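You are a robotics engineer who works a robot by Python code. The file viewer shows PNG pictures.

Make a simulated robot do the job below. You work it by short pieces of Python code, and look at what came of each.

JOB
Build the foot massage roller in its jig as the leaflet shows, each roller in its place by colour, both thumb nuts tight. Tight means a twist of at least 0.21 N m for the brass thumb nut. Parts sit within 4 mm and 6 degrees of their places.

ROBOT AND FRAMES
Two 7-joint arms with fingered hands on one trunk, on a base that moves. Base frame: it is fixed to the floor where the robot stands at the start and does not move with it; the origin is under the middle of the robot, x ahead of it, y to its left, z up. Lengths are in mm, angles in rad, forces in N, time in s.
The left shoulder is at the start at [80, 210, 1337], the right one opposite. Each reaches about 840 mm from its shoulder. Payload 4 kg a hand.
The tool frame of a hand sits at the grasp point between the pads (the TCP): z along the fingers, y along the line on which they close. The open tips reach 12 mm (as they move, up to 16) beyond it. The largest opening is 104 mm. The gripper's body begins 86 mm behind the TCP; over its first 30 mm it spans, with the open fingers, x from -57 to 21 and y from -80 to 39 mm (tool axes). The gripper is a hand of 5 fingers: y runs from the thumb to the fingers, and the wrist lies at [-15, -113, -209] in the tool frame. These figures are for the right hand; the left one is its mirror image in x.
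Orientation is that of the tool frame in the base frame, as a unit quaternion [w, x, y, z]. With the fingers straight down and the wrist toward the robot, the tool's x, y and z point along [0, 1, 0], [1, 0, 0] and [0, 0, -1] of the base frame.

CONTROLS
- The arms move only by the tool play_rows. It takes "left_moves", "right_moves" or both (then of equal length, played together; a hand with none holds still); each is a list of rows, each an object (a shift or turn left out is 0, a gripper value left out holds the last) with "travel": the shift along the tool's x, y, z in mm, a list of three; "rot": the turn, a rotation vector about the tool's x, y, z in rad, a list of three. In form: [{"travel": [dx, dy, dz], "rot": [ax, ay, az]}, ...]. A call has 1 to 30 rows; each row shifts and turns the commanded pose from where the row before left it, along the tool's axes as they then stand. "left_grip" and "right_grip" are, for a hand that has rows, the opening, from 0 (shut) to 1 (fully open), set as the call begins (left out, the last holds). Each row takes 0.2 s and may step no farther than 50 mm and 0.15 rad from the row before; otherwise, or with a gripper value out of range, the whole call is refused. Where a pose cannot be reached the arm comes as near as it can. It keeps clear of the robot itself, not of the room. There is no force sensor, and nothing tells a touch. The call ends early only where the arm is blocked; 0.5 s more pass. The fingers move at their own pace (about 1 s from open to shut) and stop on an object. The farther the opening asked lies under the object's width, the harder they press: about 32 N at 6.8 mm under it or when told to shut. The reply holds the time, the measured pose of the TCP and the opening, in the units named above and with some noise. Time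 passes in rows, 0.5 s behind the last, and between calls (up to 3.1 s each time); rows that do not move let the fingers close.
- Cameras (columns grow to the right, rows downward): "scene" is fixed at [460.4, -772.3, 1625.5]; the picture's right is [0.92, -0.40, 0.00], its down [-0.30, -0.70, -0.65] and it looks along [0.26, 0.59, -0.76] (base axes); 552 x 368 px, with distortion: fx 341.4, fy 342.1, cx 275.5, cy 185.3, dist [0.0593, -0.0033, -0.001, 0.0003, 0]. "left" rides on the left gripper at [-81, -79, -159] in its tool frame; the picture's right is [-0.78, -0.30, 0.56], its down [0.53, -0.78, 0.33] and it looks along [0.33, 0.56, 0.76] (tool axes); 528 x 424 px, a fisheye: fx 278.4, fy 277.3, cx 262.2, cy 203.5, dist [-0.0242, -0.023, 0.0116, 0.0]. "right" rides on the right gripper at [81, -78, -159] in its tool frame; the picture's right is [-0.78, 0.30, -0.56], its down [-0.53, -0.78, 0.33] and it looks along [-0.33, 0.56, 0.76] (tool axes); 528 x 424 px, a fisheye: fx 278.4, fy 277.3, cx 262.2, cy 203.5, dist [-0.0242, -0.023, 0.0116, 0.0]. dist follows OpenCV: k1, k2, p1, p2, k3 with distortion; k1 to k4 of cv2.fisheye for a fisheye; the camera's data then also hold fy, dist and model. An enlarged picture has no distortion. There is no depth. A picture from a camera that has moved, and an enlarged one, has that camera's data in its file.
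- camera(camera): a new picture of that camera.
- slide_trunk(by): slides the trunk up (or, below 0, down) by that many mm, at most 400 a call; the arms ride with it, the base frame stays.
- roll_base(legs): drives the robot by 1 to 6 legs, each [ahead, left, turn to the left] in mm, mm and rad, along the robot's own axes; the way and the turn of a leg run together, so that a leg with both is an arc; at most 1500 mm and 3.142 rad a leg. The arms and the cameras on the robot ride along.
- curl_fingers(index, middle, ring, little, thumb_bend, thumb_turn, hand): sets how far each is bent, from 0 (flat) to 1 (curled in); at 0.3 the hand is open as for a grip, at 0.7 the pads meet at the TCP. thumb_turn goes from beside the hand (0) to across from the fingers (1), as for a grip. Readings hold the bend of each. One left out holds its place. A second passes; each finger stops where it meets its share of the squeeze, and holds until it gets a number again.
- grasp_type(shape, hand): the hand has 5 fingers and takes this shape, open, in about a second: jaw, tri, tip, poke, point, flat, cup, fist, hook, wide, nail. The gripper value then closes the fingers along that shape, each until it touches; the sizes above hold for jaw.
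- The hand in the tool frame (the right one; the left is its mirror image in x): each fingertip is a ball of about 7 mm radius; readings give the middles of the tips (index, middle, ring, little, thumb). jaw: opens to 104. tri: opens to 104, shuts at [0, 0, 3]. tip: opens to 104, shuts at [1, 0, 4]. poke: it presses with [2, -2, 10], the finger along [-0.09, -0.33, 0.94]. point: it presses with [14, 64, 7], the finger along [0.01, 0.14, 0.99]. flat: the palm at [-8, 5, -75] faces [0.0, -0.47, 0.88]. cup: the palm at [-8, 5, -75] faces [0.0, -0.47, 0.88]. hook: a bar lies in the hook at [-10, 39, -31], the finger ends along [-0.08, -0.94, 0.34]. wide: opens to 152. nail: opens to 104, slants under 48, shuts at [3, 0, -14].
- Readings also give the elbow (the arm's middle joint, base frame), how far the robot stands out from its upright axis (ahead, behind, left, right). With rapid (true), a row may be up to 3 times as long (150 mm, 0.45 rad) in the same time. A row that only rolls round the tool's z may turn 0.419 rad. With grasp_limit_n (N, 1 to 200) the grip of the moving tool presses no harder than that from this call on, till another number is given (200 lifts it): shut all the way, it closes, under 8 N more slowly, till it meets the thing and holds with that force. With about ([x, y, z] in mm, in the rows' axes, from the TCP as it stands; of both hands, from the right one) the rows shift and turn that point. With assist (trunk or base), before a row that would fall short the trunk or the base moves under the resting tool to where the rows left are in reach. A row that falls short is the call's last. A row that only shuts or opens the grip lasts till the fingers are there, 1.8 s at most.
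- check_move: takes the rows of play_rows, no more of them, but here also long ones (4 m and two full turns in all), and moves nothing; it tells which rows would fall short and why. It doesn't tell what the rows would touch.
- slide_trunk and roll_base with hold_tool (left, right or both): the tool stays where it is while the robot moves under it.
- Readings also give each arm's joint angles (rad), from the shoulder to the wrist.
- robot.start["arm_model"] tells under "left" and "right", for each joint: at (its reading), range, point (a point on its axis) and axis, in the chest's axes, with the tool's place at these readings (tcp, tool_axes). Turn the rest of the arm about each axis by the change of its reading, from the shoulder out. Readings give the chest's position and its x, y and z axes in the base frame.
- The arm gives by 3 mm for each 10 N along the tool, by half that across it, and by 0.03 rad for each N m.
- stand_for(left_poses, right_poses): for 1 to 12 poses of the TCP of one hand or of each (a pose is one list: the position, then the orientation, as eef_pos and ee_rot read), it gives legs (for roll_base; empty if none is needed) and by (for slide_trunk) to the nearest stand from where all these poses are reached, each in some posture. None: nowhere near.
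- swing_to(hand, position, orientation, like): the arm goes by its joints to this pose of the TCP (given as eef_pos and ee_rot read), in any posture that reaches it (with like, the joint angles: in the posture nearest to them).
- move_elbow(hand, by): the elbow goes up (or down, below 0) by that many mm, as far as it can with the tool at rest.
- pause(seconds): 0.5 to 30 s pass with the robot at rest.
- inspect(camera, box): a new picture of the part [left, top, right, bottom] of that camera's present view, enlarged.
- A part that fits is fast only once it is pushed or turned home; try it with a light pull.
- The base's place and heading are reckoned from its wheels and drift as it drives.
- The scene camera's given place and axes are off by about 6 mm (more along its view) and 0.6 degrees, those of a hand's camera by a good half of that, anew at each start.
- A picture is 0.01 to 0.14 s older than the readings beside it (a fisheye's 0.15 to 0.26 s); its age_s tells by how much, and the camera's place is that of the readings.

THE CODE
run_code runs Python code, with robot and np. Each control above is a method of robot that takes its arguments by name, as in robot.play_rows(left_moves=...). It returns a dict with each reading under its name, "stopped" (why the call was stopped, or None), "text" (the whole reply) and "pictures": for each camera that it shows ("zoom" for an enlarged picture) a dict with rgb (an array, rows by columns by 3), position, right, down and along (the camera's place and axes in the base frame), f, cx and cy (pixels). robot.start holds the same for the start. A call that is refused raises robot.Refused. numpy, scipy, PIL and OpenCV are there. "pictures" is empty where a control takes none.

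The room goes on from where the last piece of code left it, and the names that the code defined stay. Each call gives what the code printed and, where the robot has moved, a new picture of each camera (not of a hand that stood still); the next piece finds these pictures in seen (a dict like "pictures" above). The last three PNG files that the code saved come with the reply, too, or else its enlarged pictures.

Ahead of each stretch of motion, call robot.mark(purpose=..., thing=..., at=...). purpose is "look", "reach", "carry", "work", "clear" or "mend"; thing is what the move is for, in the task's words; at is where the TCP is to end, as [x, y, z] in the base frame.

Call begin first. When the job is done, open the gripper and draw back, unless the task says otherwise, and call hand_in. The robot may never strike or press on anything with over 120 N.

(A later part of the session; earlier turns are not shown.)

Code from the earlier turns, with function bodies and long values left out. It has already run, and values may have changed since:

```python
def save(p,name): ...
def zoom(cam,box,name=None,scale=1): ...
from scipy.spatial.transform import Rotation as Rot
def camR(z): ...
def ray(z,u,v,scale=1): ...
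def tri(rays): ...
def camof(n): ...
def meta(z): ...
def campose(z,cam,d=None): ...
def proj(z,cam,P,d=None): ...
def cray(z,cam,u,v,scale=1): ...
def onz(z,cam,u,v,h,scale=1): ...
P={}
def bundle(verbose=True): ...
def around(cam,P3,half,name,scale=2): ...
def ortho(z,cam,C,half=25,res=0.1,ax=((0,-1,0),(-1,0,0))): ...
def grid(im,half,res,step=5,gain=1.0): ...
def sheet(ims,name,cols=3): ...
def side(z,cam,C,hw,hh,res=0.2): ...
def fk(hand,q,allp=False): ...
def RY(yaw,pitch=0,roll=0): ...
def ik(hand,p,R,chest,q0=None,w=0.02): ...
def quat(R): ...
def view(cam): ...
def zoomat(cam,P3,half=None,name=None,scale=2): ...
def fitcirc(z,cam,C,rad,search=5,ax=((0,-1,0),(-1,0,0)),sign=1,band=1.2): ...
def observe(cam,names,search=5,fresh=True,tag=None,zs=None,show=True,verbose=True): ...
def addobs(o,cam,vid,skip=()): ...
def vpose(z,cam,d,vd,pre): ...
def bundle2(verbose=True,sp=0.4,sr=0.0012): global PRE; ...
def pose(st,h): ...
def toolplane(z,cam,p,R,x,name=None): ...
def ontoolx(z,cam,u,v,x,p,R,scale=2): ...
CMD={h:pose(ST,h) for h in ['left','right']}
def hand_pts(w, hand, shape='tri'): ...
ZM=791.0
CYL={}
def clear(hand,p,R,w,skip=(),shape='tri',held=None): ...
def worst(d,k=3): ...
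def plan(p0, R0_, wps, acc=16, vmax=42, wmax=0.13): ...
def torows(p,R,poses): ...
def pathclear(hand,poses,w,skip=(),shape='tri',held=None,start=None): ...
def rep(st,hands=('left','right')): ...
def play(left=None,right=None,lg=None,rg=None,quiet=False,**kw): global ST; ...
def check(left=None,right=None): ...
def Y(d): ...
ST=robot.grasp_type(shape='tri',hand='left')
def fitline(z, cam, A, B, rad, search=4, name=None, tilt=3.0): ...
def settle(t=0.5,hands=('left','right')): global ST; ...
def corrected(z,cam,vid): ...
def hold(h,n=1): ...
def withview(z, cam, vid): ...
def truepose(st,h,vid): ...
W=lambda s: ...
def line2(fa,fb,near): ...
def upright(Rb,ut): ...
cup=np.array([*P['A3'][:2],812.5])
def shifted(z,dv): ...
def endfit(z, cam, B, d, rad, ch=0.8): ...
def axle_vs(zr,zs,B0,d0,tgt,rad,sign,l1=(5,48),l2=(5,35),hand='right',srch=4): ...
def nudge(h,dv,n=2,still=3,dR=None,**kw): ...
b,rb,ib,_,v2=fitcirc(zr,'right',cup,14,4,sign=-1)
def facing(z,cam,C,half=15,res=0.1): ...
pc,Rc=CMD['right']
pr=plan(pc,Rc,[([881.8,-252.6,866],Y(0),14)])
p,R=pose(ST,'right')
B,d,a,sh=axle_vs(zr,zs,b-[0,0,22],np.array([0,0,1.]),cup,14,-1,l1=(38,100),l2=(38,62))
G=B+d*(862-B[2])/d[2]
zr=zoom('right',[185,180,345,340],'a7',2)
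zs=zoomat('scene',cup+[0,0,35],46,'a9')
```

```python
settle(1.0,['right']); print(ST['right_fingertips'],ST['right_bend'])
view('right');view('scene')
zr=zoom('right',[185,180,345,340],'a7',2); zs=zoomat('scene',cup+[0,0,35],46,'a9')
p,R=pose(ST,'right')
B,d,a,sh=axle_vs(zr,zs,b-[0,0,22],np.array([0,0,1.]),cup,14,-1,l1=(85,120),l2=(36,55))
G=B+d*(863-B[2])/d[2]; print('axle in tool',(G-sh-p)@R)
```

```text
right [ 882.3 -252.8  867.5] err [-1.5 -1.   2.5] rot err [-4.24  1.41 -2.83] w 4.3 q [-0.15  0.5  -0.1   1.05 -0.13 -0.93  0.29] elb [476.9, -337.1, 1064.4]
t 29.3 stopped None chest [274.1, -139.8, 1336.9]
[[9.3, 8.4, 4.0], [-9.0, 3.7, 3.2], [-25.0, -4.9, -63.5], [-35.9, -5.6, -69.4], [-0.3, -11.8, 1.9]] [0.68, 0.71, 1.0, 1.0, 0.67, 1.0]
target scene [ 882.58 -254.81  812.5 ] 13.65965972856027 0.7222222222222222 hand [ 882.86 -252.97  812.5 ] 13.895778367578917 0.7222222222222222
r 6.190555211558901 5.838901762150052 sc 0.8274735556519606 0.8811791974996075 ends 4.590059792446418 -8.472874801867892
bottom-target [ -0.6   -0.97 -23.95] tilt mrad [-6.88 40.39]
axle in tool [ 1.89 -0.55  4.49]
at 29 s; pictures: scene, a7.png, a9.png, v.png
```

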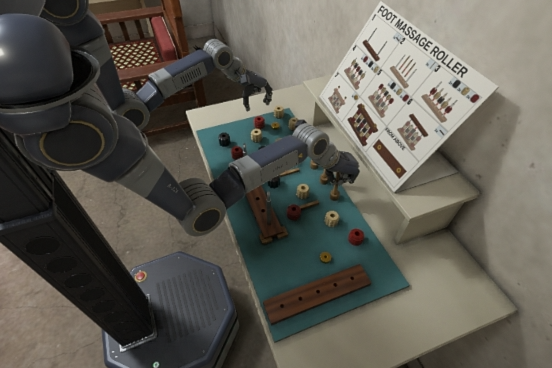

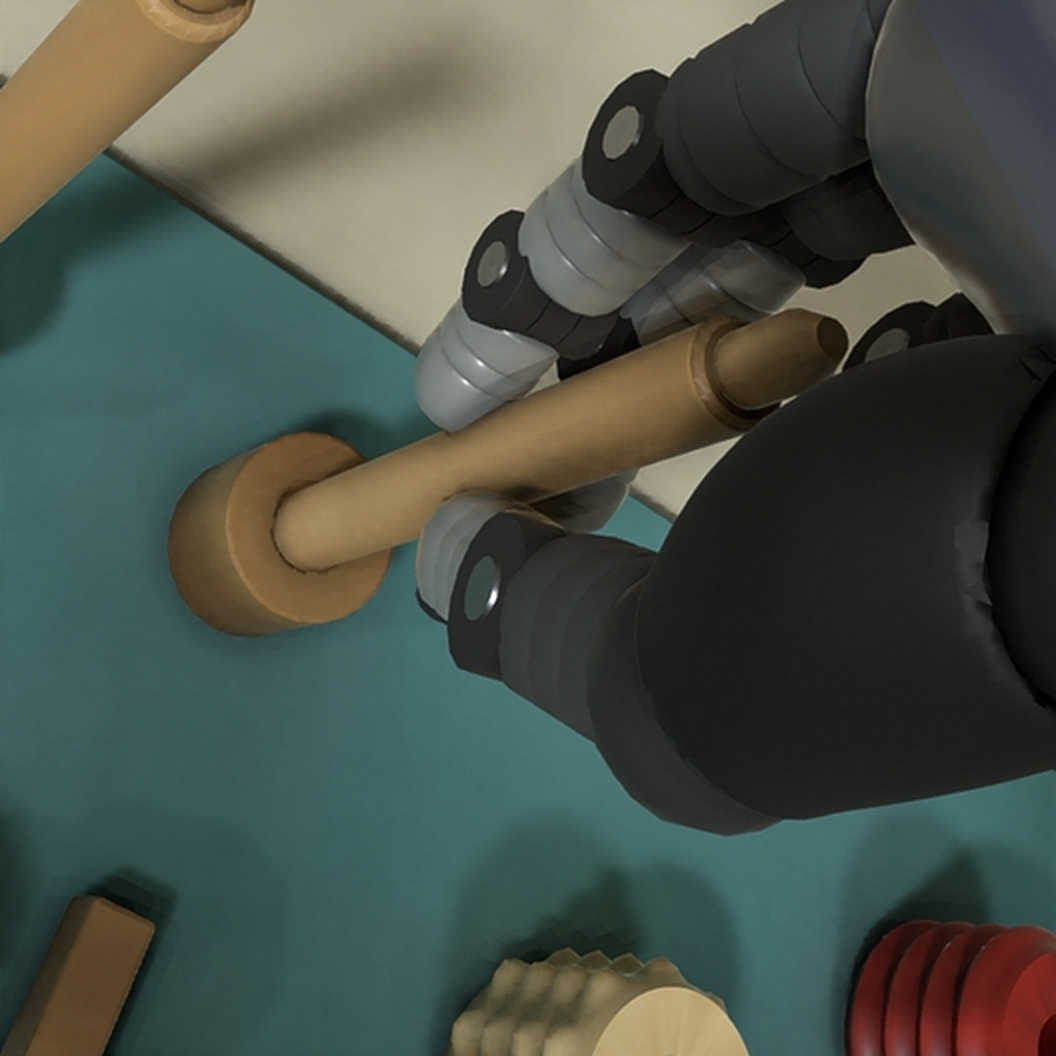

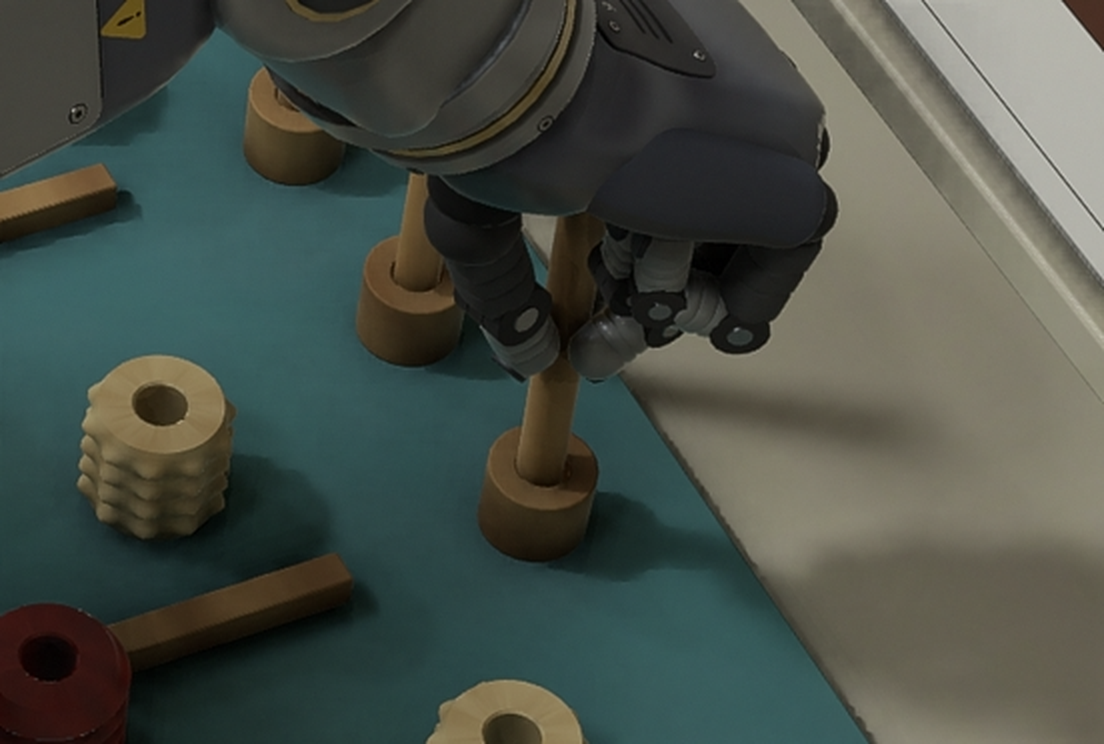

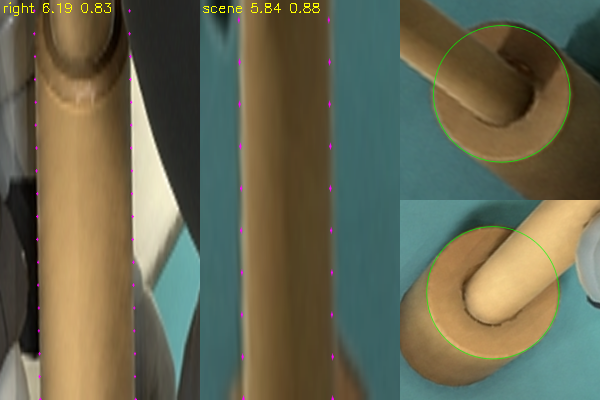

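```python
robot.mark(purpose='carry',thing='wooden axle',at=[661,-129,890])
pc,Rc=CMD['right']
pr=plan(pc,Rc,[(pc+[-1,0,27],Rc,10)])
play(right=pr+[pr[-1]]*2)
print(ST['right_fingertips'],ST['right_bend'])
zr=zoom('right',[185,180,345,340],'a7',2); zs=zoomat('scene',cup+[0,0,35],46,'a9')
```

```text
right [ 882.  -252.2  895.1] err [-0.8 -0.4  3.1] rot err [-5.66  0.   -2.83] w 3.6 q [-0.15  0.5  -0.1   1.14 -0.12 -1.01  0.27] elb [476.8, -334.8, 1063.9]
t 30.6 stopped None chest [274.1, -139.8, 1336.9]
[[8.4, 10.5, 3.8], [-9.0, 3.7, 3.2], [-24.9, -4.6, -64.5], [-36.2, -5.4, -69.7], [2.4, -10.3, 3.0]] [0.67, 0.71, 1.0, 1.0, 0.68, 1.0]
at 31 s; pictures: scene, right, a7.png, a9.png
```

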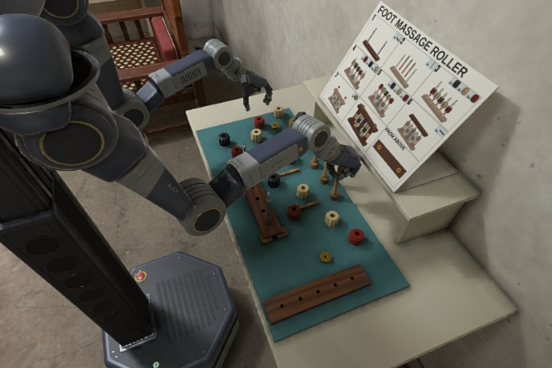

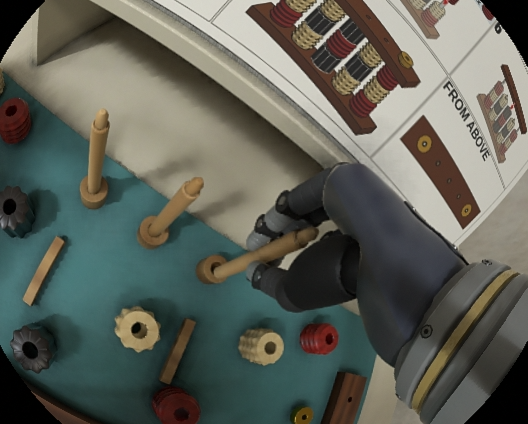

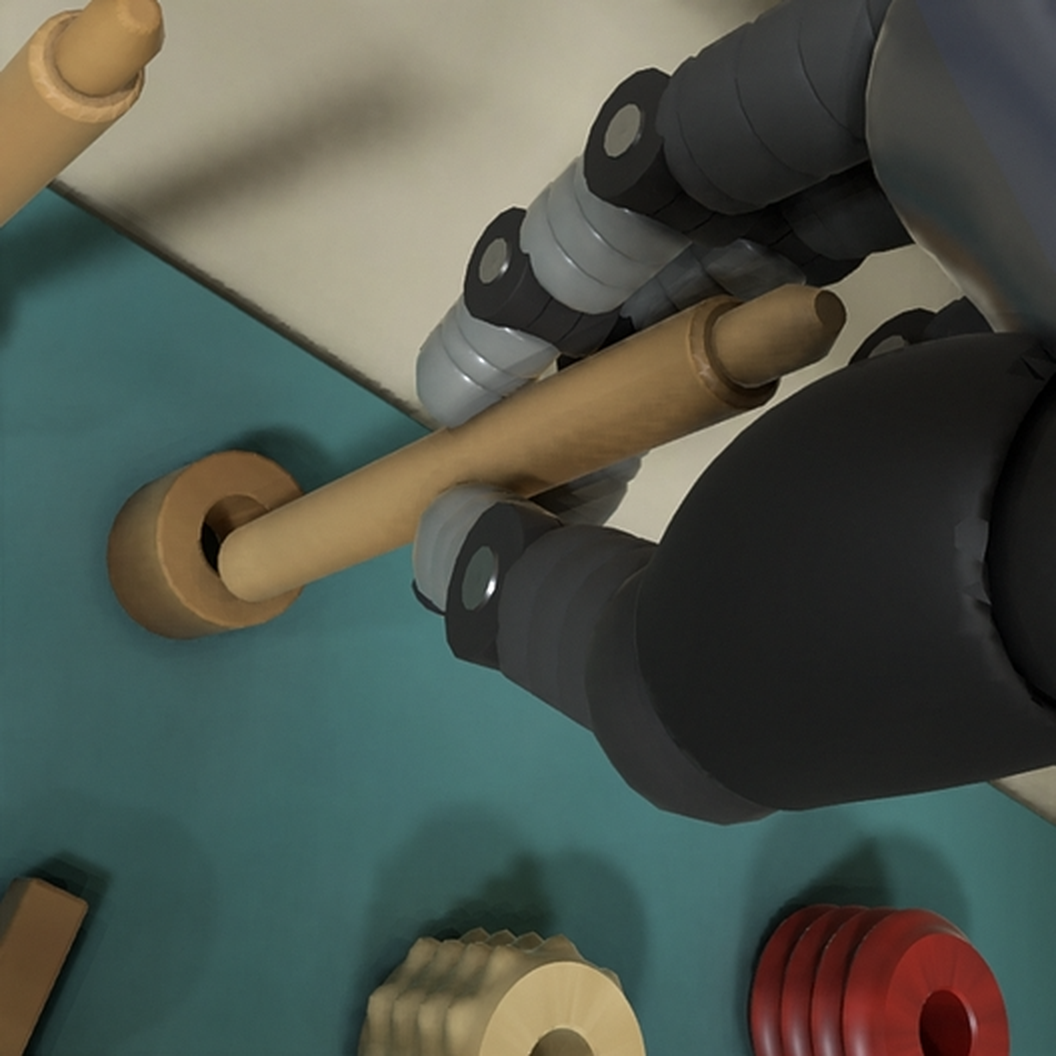

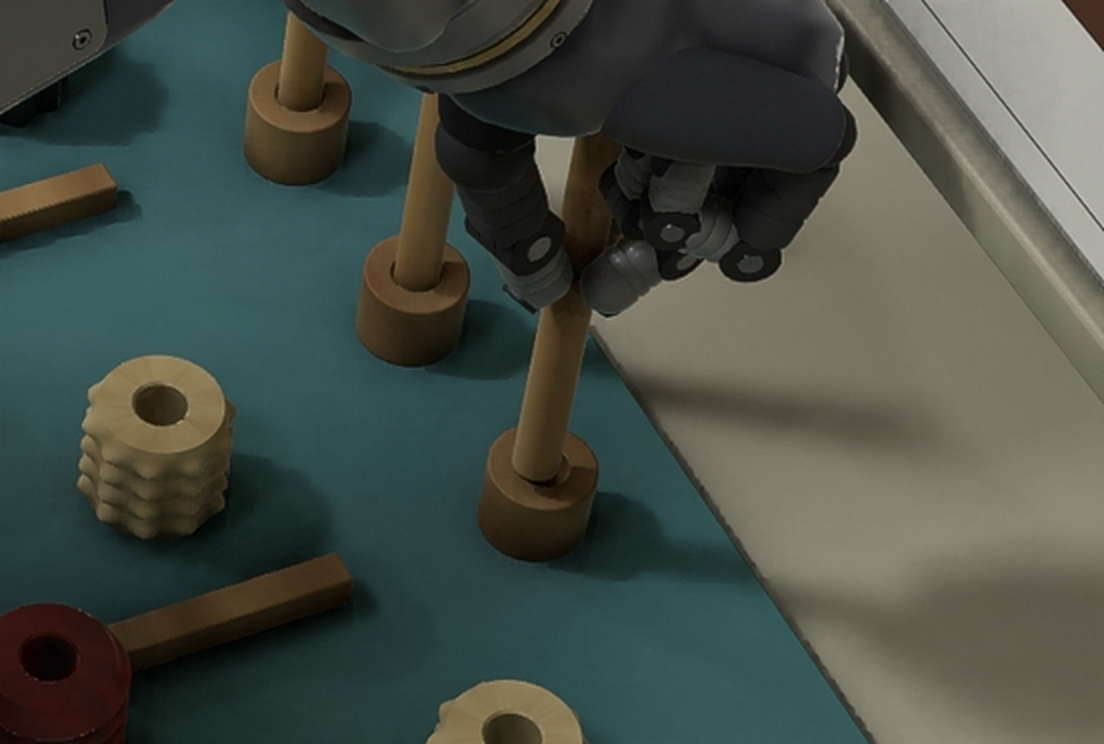

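```python
p,R=pose(ST,'right')
B,d,a,sh=axle_vs(zr,zs,b+[-1,-3,5],np.array([0,0.05,1.]),cup,14,-1,l1=(10,55),l2=(10,50))
Bt=(B-sh-p)@R; ut=d@R; print(Bt,ut*1000)
f=fitline(shifted(zr,sh),'right',B+d*80,B+d*112,6,2); print('top check',f['a'],f['b'],f['r'])
```

```text
target scene [ 882.59 -254.75  812.5 ] 13.668673620890358 0.7638888888888888 hand [ 882.51 -254.9   812.5 ] 13.886642029218729 0.7361111111111112
r 6.087786307398931 6.021439106038853 sc 0.8785885729668008 0.7969798326451049 ends -0.6787225814658848 -1.1096872322602702
bottom-target [-4.15 -2.13  4.22] tilt mrad [32.88 43.54]
[-4.4  -3.63 78.41] [  37.98   32.76 -998.74]
top check 0.07100810439811979 -0.04499127249273166 6.034799464304255
at 31 s; pictures: v.png
```

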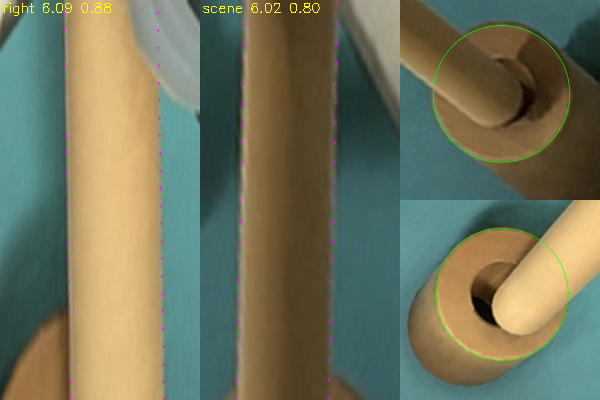

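```python
CYL.pop('A3',None)
def axle_held(): return (np.array([Bt+ut*s for s in np.arange(6,130,4.)]),np.full(31,6.))
Rn=upright(Y(0),ut); h=P['H1']; pt=h+[0,0,3]-Rn@Bt
pc,Rc=CMD['right']
pr=plan(pc,Rc,[(pc+[-28,2,8],Rc,25,14),([800,-215,924],Rn,42,40),(pt+[10,-5,32],Rn,42,28),(pt,Rn,12)])
print(pt,len(pr),pathclear('right',pr,6,held=axle_held()))
robot.mark(purpose='carry',thing='wooden axle',at=[float(x) for x in pt])
play(right=pr+[pr[-1]]*3)
print(ST['right_fingertips'])
zr=zoom('right',[185,190,335,340],'a7',2); zs=zoomat('scene',h+[0,0,25],46,'a9')
```

```text
[ 662.29 -127.68  888.49] 10 [('A3cup', 1.1), ('rail', 1.9), ('shelf', 3.4), ('C5', 11.8)]
right [ 661.6 -126.9  887.5] err [-0.69  0.78 -0.99] rot err [ 0.23 -2.52 -2.87] w 2.6 q [-0.5   0.01 -0.33  1.69 -0.49 -1.21  0.9 ] elb [336.8, -364.3, 1036.1]
t 33.3 stopped None chest [272.3, -140.0, 1336.6]
[[10.2, 8.5, 3.9], [-8.9, 5.0, 3.6], [-24.1, -4.5, -64.6], [-37.4, -5.3, -68.9], [0.1, -11.1, 3.1]]
at 33 s; pictures: scene, right, a7.png, a9.png
```

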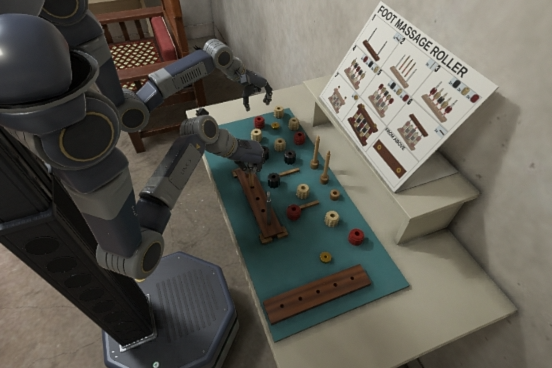

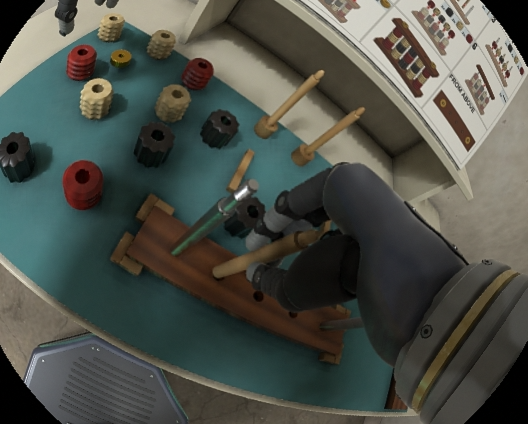

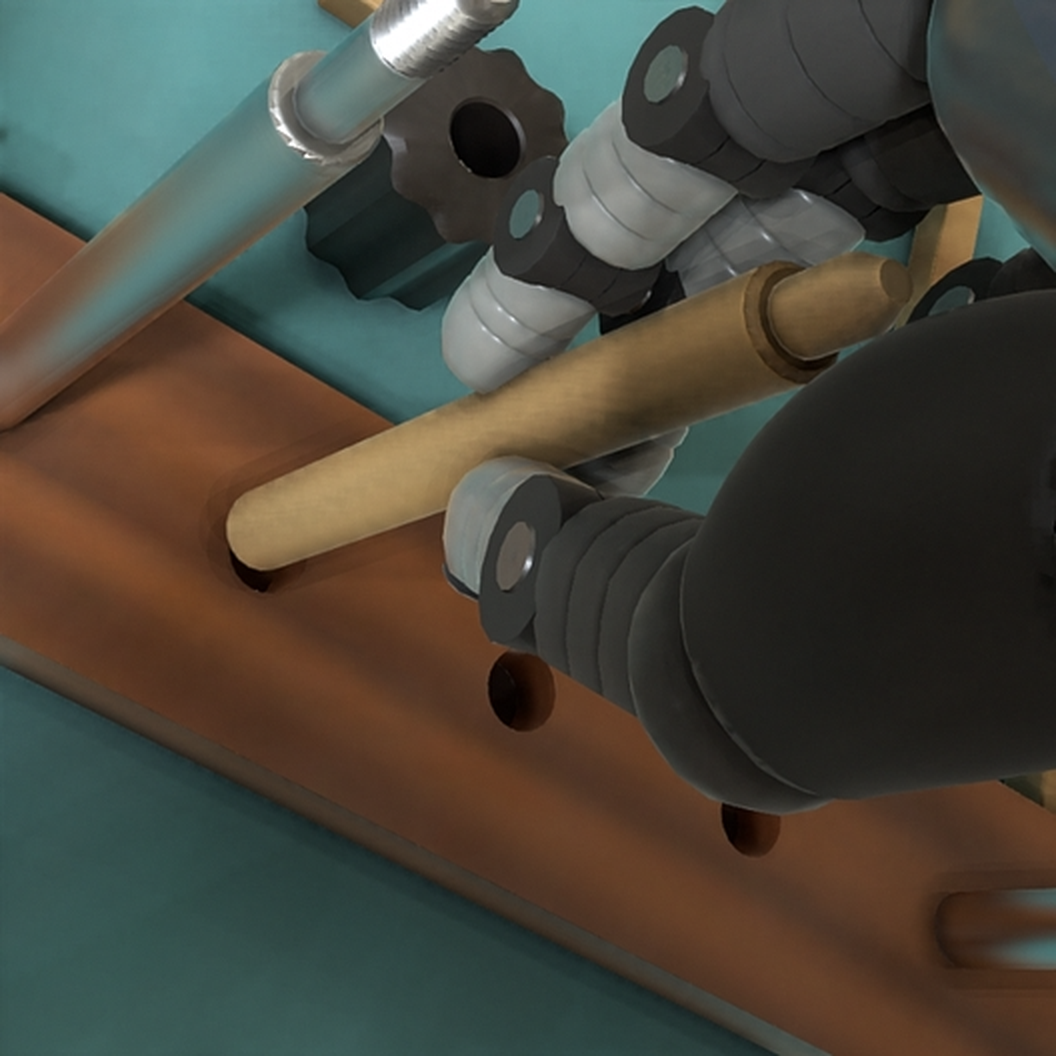

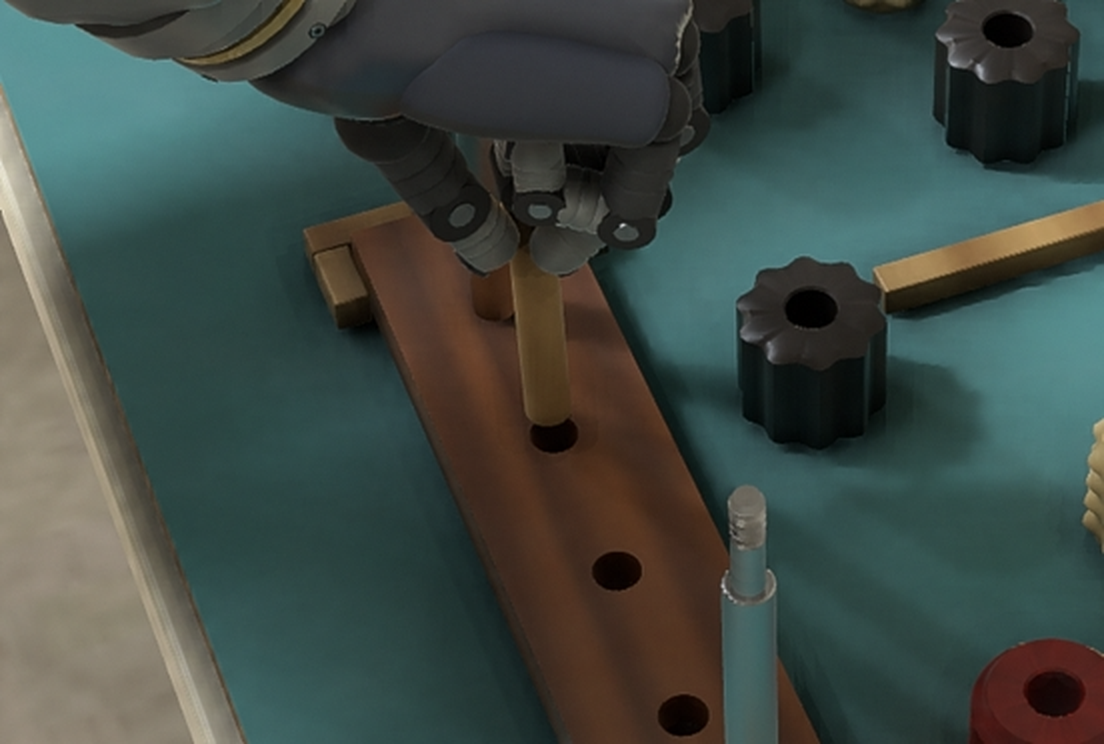

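```python
def axle_hole(hole,ref,l1=(8,50),l2=(8,50),top=True):
    global Bt,ut
    p,R=pose(ST,'right')
    zr=zoom('right',[185,190,335,340],'a7',2); zs=zoomat('scene',P[hole]+[0,0,25],46,'a9')
    if ref.startswith('H'):
        a,ra,ia,_,v1=fitcirc(zs,'scene',P[ref],6.25,3); b,rb,ib,_,v2=fitcirc(zr,'right',P[ref],6.25,4); T=a+P[hole]-P[ref]
    else:
        a,ra,ia,_,v1=fitcirc(zs,'scene',P[hole],6.25,3); b,rb,ib,_,v2=fitcirc(zr,'right',P[hole],6.25,4); T=a
    sh=a-b; zr=shifted(zr,sh); B0=p+sh+R@Bt; d0=R@ut
    f1=fitline(zr,'right',B0+d0*l1[0],B0+d0*l1[1],6,4); f2=fitline(zs,'scene',B0+d0*l2[0],B0+d0*l2[1],6,4)
    B,d=line2(f1,f2,B0); e1=endfit(zr,'right',B,d,6); e2=endfit(zs,'scene',B,d,6); B=B+d*(e1+e2)/2
    sheet([f1['vis'],f2['vis'],np.vstack([v1,v2])],'v',3)
    print('ref',a,ia,'shift',sh,ib,'r',round(f1['r'],2),round(f2['r'],2),'sc',round(f1['sc'],2),round(f2['sc'],2),'ends',round(e1,2),round(e2,2))
    print('bottom-hole',B-T,'tilt mrad',d[:2]*1000,'in tool',(B-sh-p)@R,d@R*1000)
    return B-T,d,(B-sh-p)@R,d@R
e,d,Bt2,ut2=axle_hole('H1','H2')
```

```text
ref [ 660.3  -177.35  806.89] 1.0 shift [0.86 0.02 0.  ] 0.8611111111111112 r 6.07 6.06 sc 0.95 0.83 ends 3.84 2.86
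bottom-hole [0.27 4.16 5.41] tilt mrad [-17.37 -12.84] in tool [-1.25 -2.9  75.15] [  25.33   17.96 -999.52]
at 33 s; pictures: a7.png, a9.png, v.png
```

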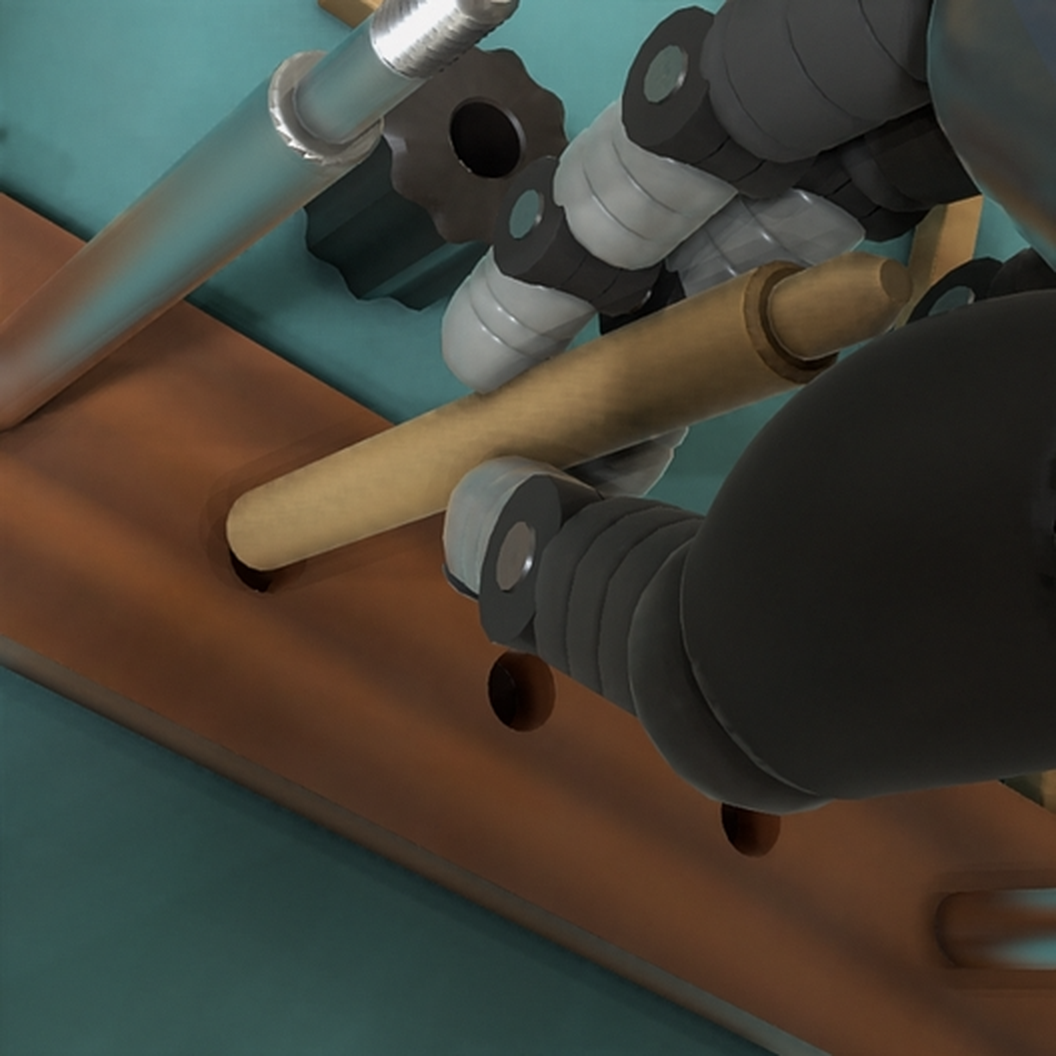

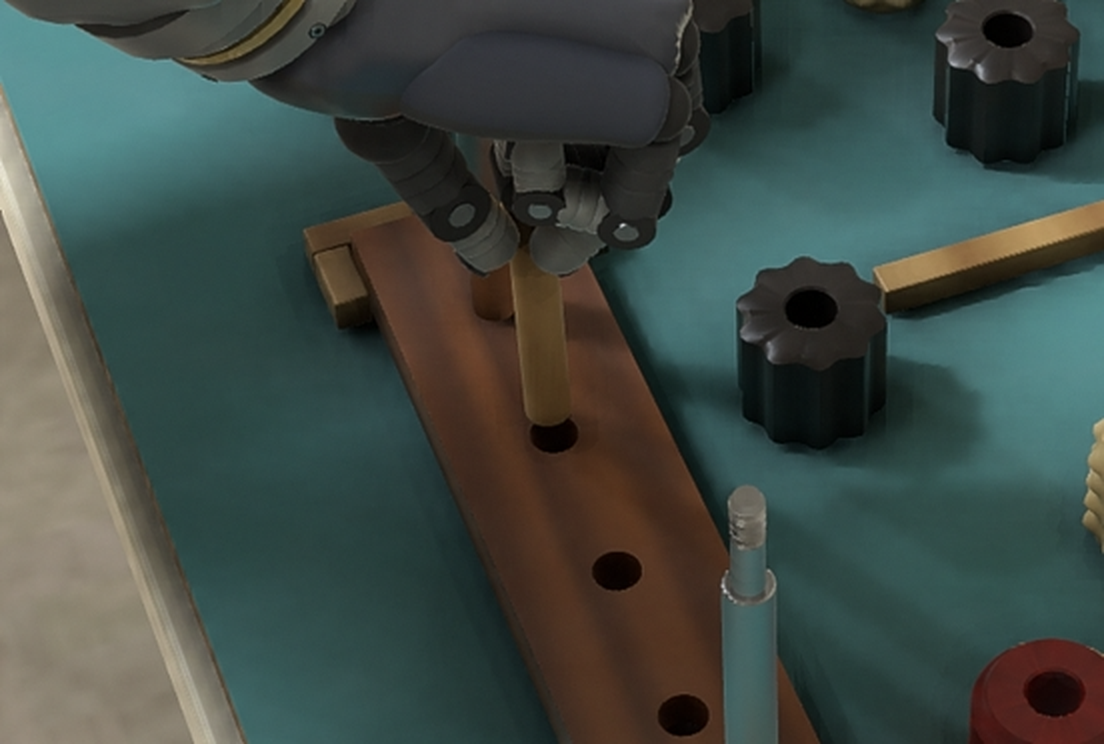

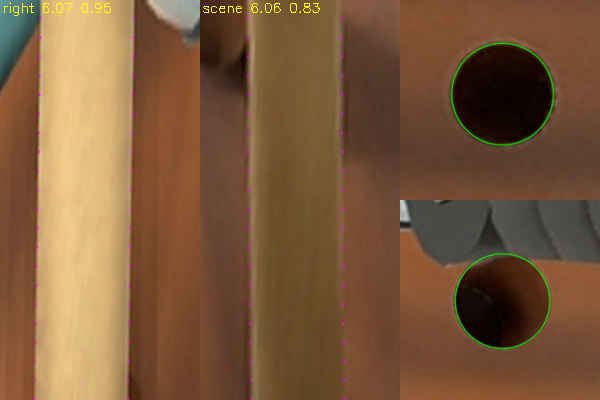

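```python
Bt,ut=Bt2,ut2
def fix(h,e,d,dz,Bt,n=2,still=3,k=1.0,**kw):
    pc,Rc=CMD[h]; dR=np.cross(d,[0,0,1.])*k; Rn=Rot.from_rotvec(dR).as_matrix()@Rc
    dv=Rc@Bt-Rn@Bt+np.array([-e[0],-e[1],dz])
    return nudge(h,dv,n,still,dR,**kw)
fix('right',e,d,-3.4,Bt)
e,d,Bt2,ut2=axle_hole('H1','H2',l1=(10,50),l2=(10,50))
```

```text
right [ 662.8 -131.   883.9] err [-0.52 -0.12 -1.18] rot err [ 4.57 -0.12 -2.68] w 2.6 q [-0.49  0.01 -0.32  1.68 -0.47 -1.22  0.87] elb [341.0, -362.4, 1036.8]
t 34.4 stopped None chest [272.3, -140.0, 1336.6]
ref [ 660.31 -177.34  806.89] 1.0 shift [ 1.64 -1.25  0.  ] 0.7222222222222222 r 6.05 6.1 sc 0.96 0.84 ends -0.65 0.01
bottom-hole [-0.05 -1.4   1.5 ] tilt mrad [ 2.44 -4.42] in tool [-0.8  -3.71 75.47] [  25.31   17.97 -999.52]
at 34 s; pictures: scene, right, a7.png, a9.png, v.png
```

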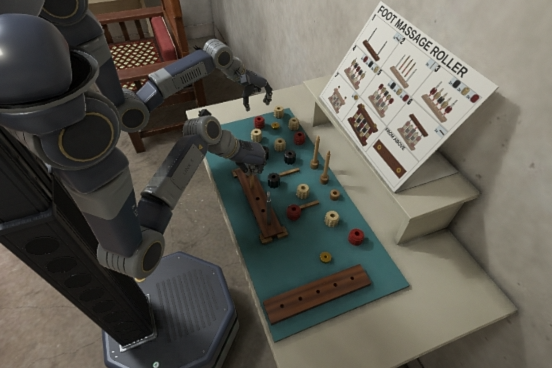

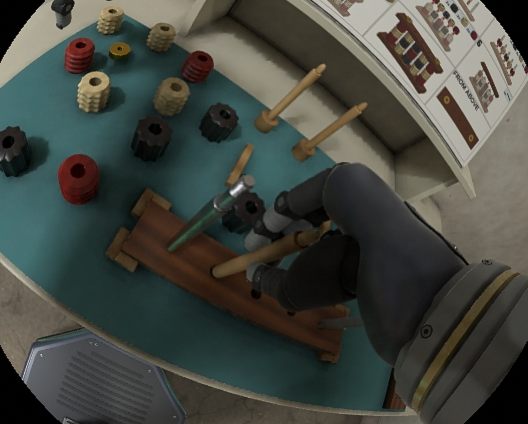

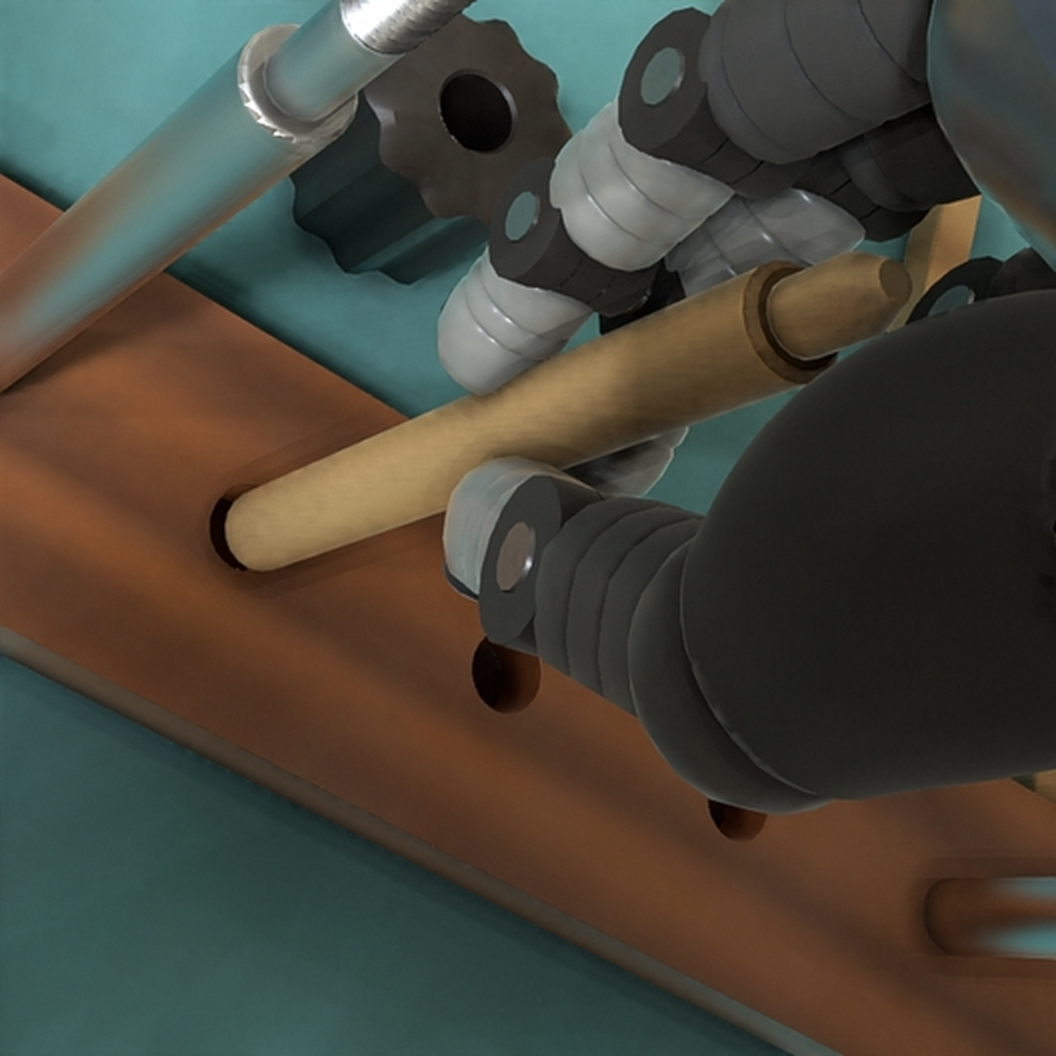

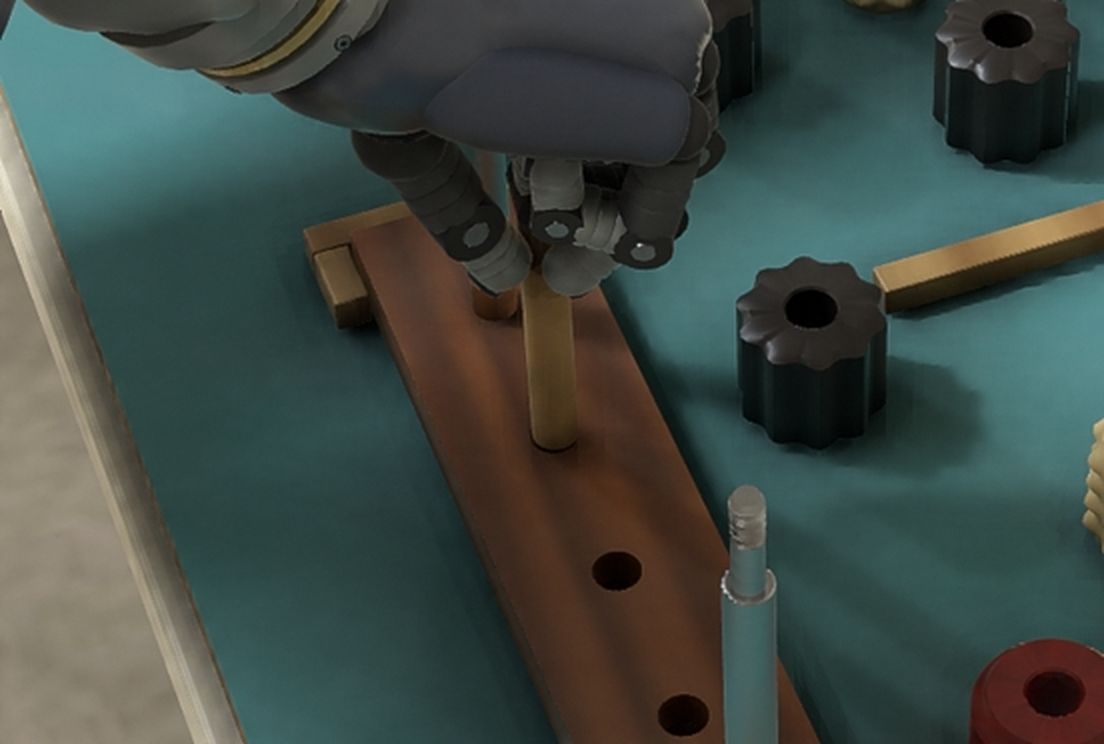

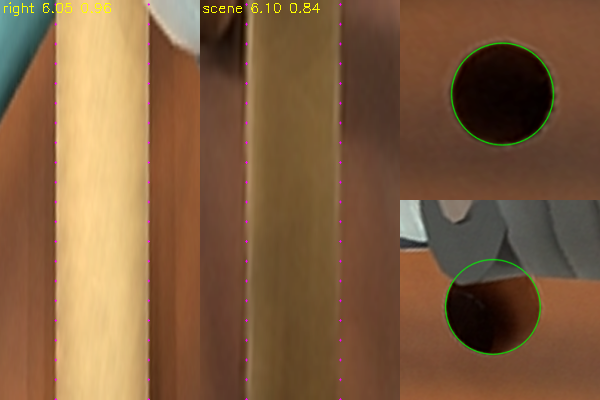

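```python
Bt,ut=Bt2,ut2
pc,Rc=CMD['right']
play(right=[(pc+[0,1.1,-0.5],Rc),(pc+[0,1.1,-2.5],Rc),(pc+[0,1.1,-5],Rc)]+[(pc+[0,1.1,-5],Rc)]*2)
e,d,Bt2,ut2=axle_hole('H1','H2',l1=(14,50),l2=(14,50))
```

```text
right [ 664.6 -130.1  883.4] err [ 1.28 -0.32  3.32] rot err [ 4.57 -2.94 -2.71] w 4.0 q [-0.49  0.02 -0.32  1.67 -0.47 -1.21  0.87] elb [338.7, -363.3, 1035.7]
t 35.9 stopped None chest [272.1, -140.0, 1336.6]
ref [ 660.31 -177.35  806.89] 0.9861111111111112 shift [ 1.23 -2.36  0.  ] 0.9166666666666666 r 5.94 6.1 sc 0.95 0.83 ends -0.45 -1.42
bottom-hole [ 1.84 -1.17  0.06] tilt mrad [ 8.91 -2.84] in tool [-0.4  -3.44 76.42] [  26.9    27.26 -999.27]
at 36 s; pictures: scene, a7.png, a9.png, v.png
```

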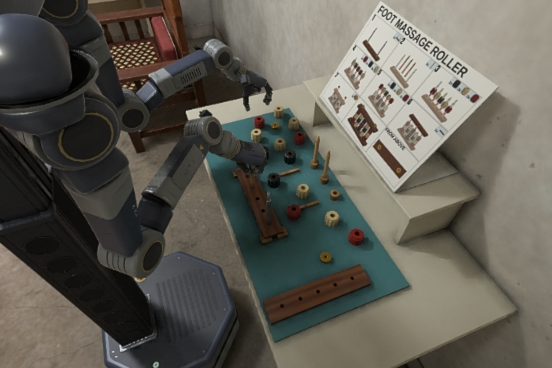

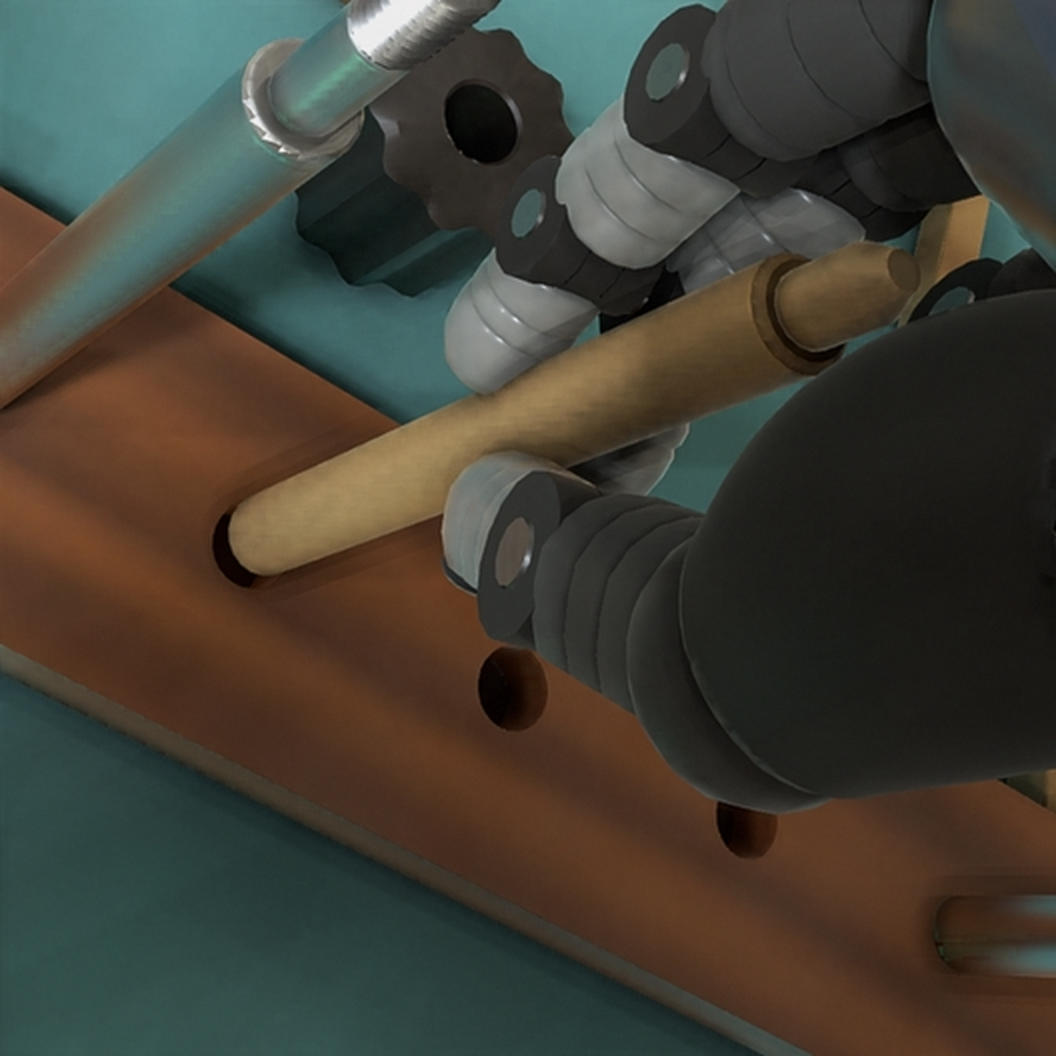

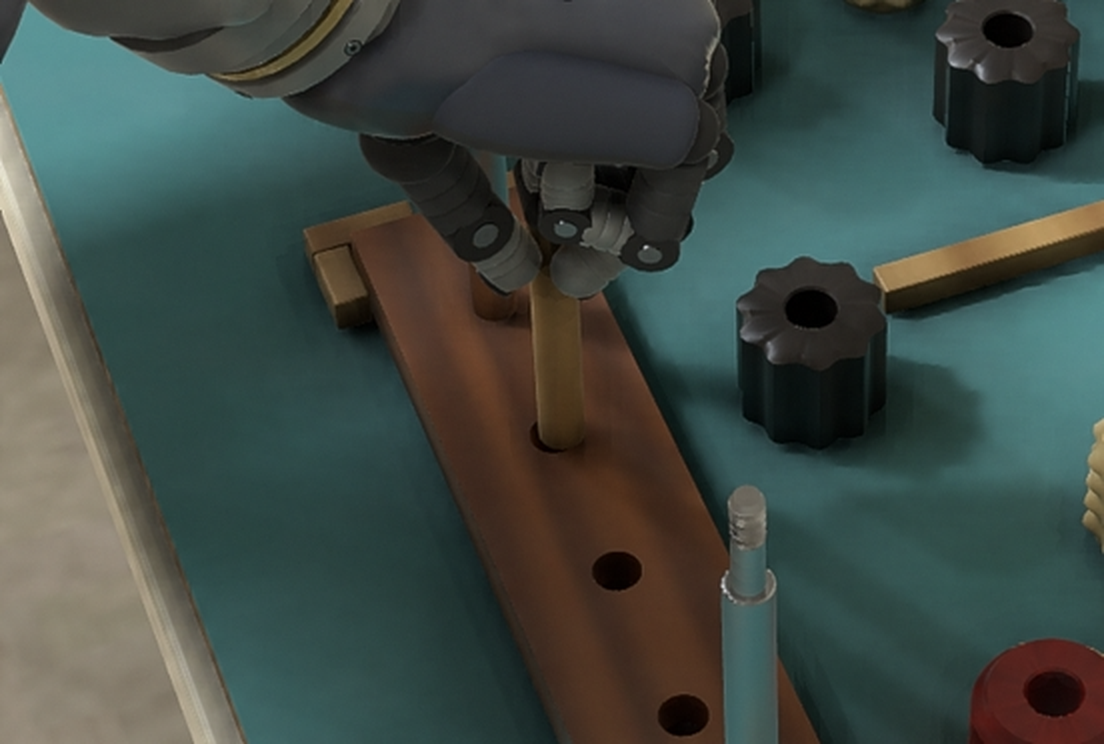

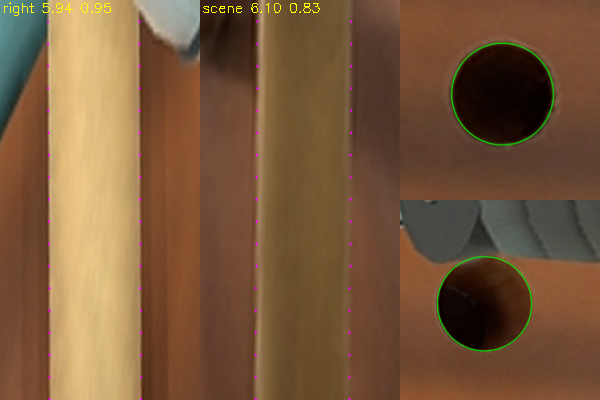

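```python
Bt,ut=Bt2,ut2
pc,Rc=CMD['right']
play(right=[(pc+[0,0,2.5],Rc),(pc+[-0.8,0.8,3.5],Rc)]+[(pc+[-0.8,0.8,3.5],Rc)]*3)
e,d,Bt2,ut2=axle_hole('H1','H2',l1=(14,50),l2=(14,50))
```

```text
right [ 663.  -128.1  883.9] err [0.48 0.88 0.32] rot err [ 4.59 -0.08 -5.5 ] w 2.5 q [-0.49  0.02 -0.32  1.67 -0.47 -1.22  0.88] elb [338.7, -363.3, 1035.7]
t 37.0 stopped None chest [272.3, -140.0, 1336.6]
ref [ 660.31 -177.36  806.89] 1.0 shift [ 0.35 -0.18  0.  ] 0.7638888888888888 r 5.85 6.1 sc 0.96 0.87 ends -0.91 -1.85
bottom-hole [ 0.31 -0.04 -0.82] tilt mrad [14.39  4.71] in tool [-3.49 -2.28 77.73] [  34.52   29.83 -998.96]
at 37 s; pictures: scene, a7.png, a9.png, v.png
```

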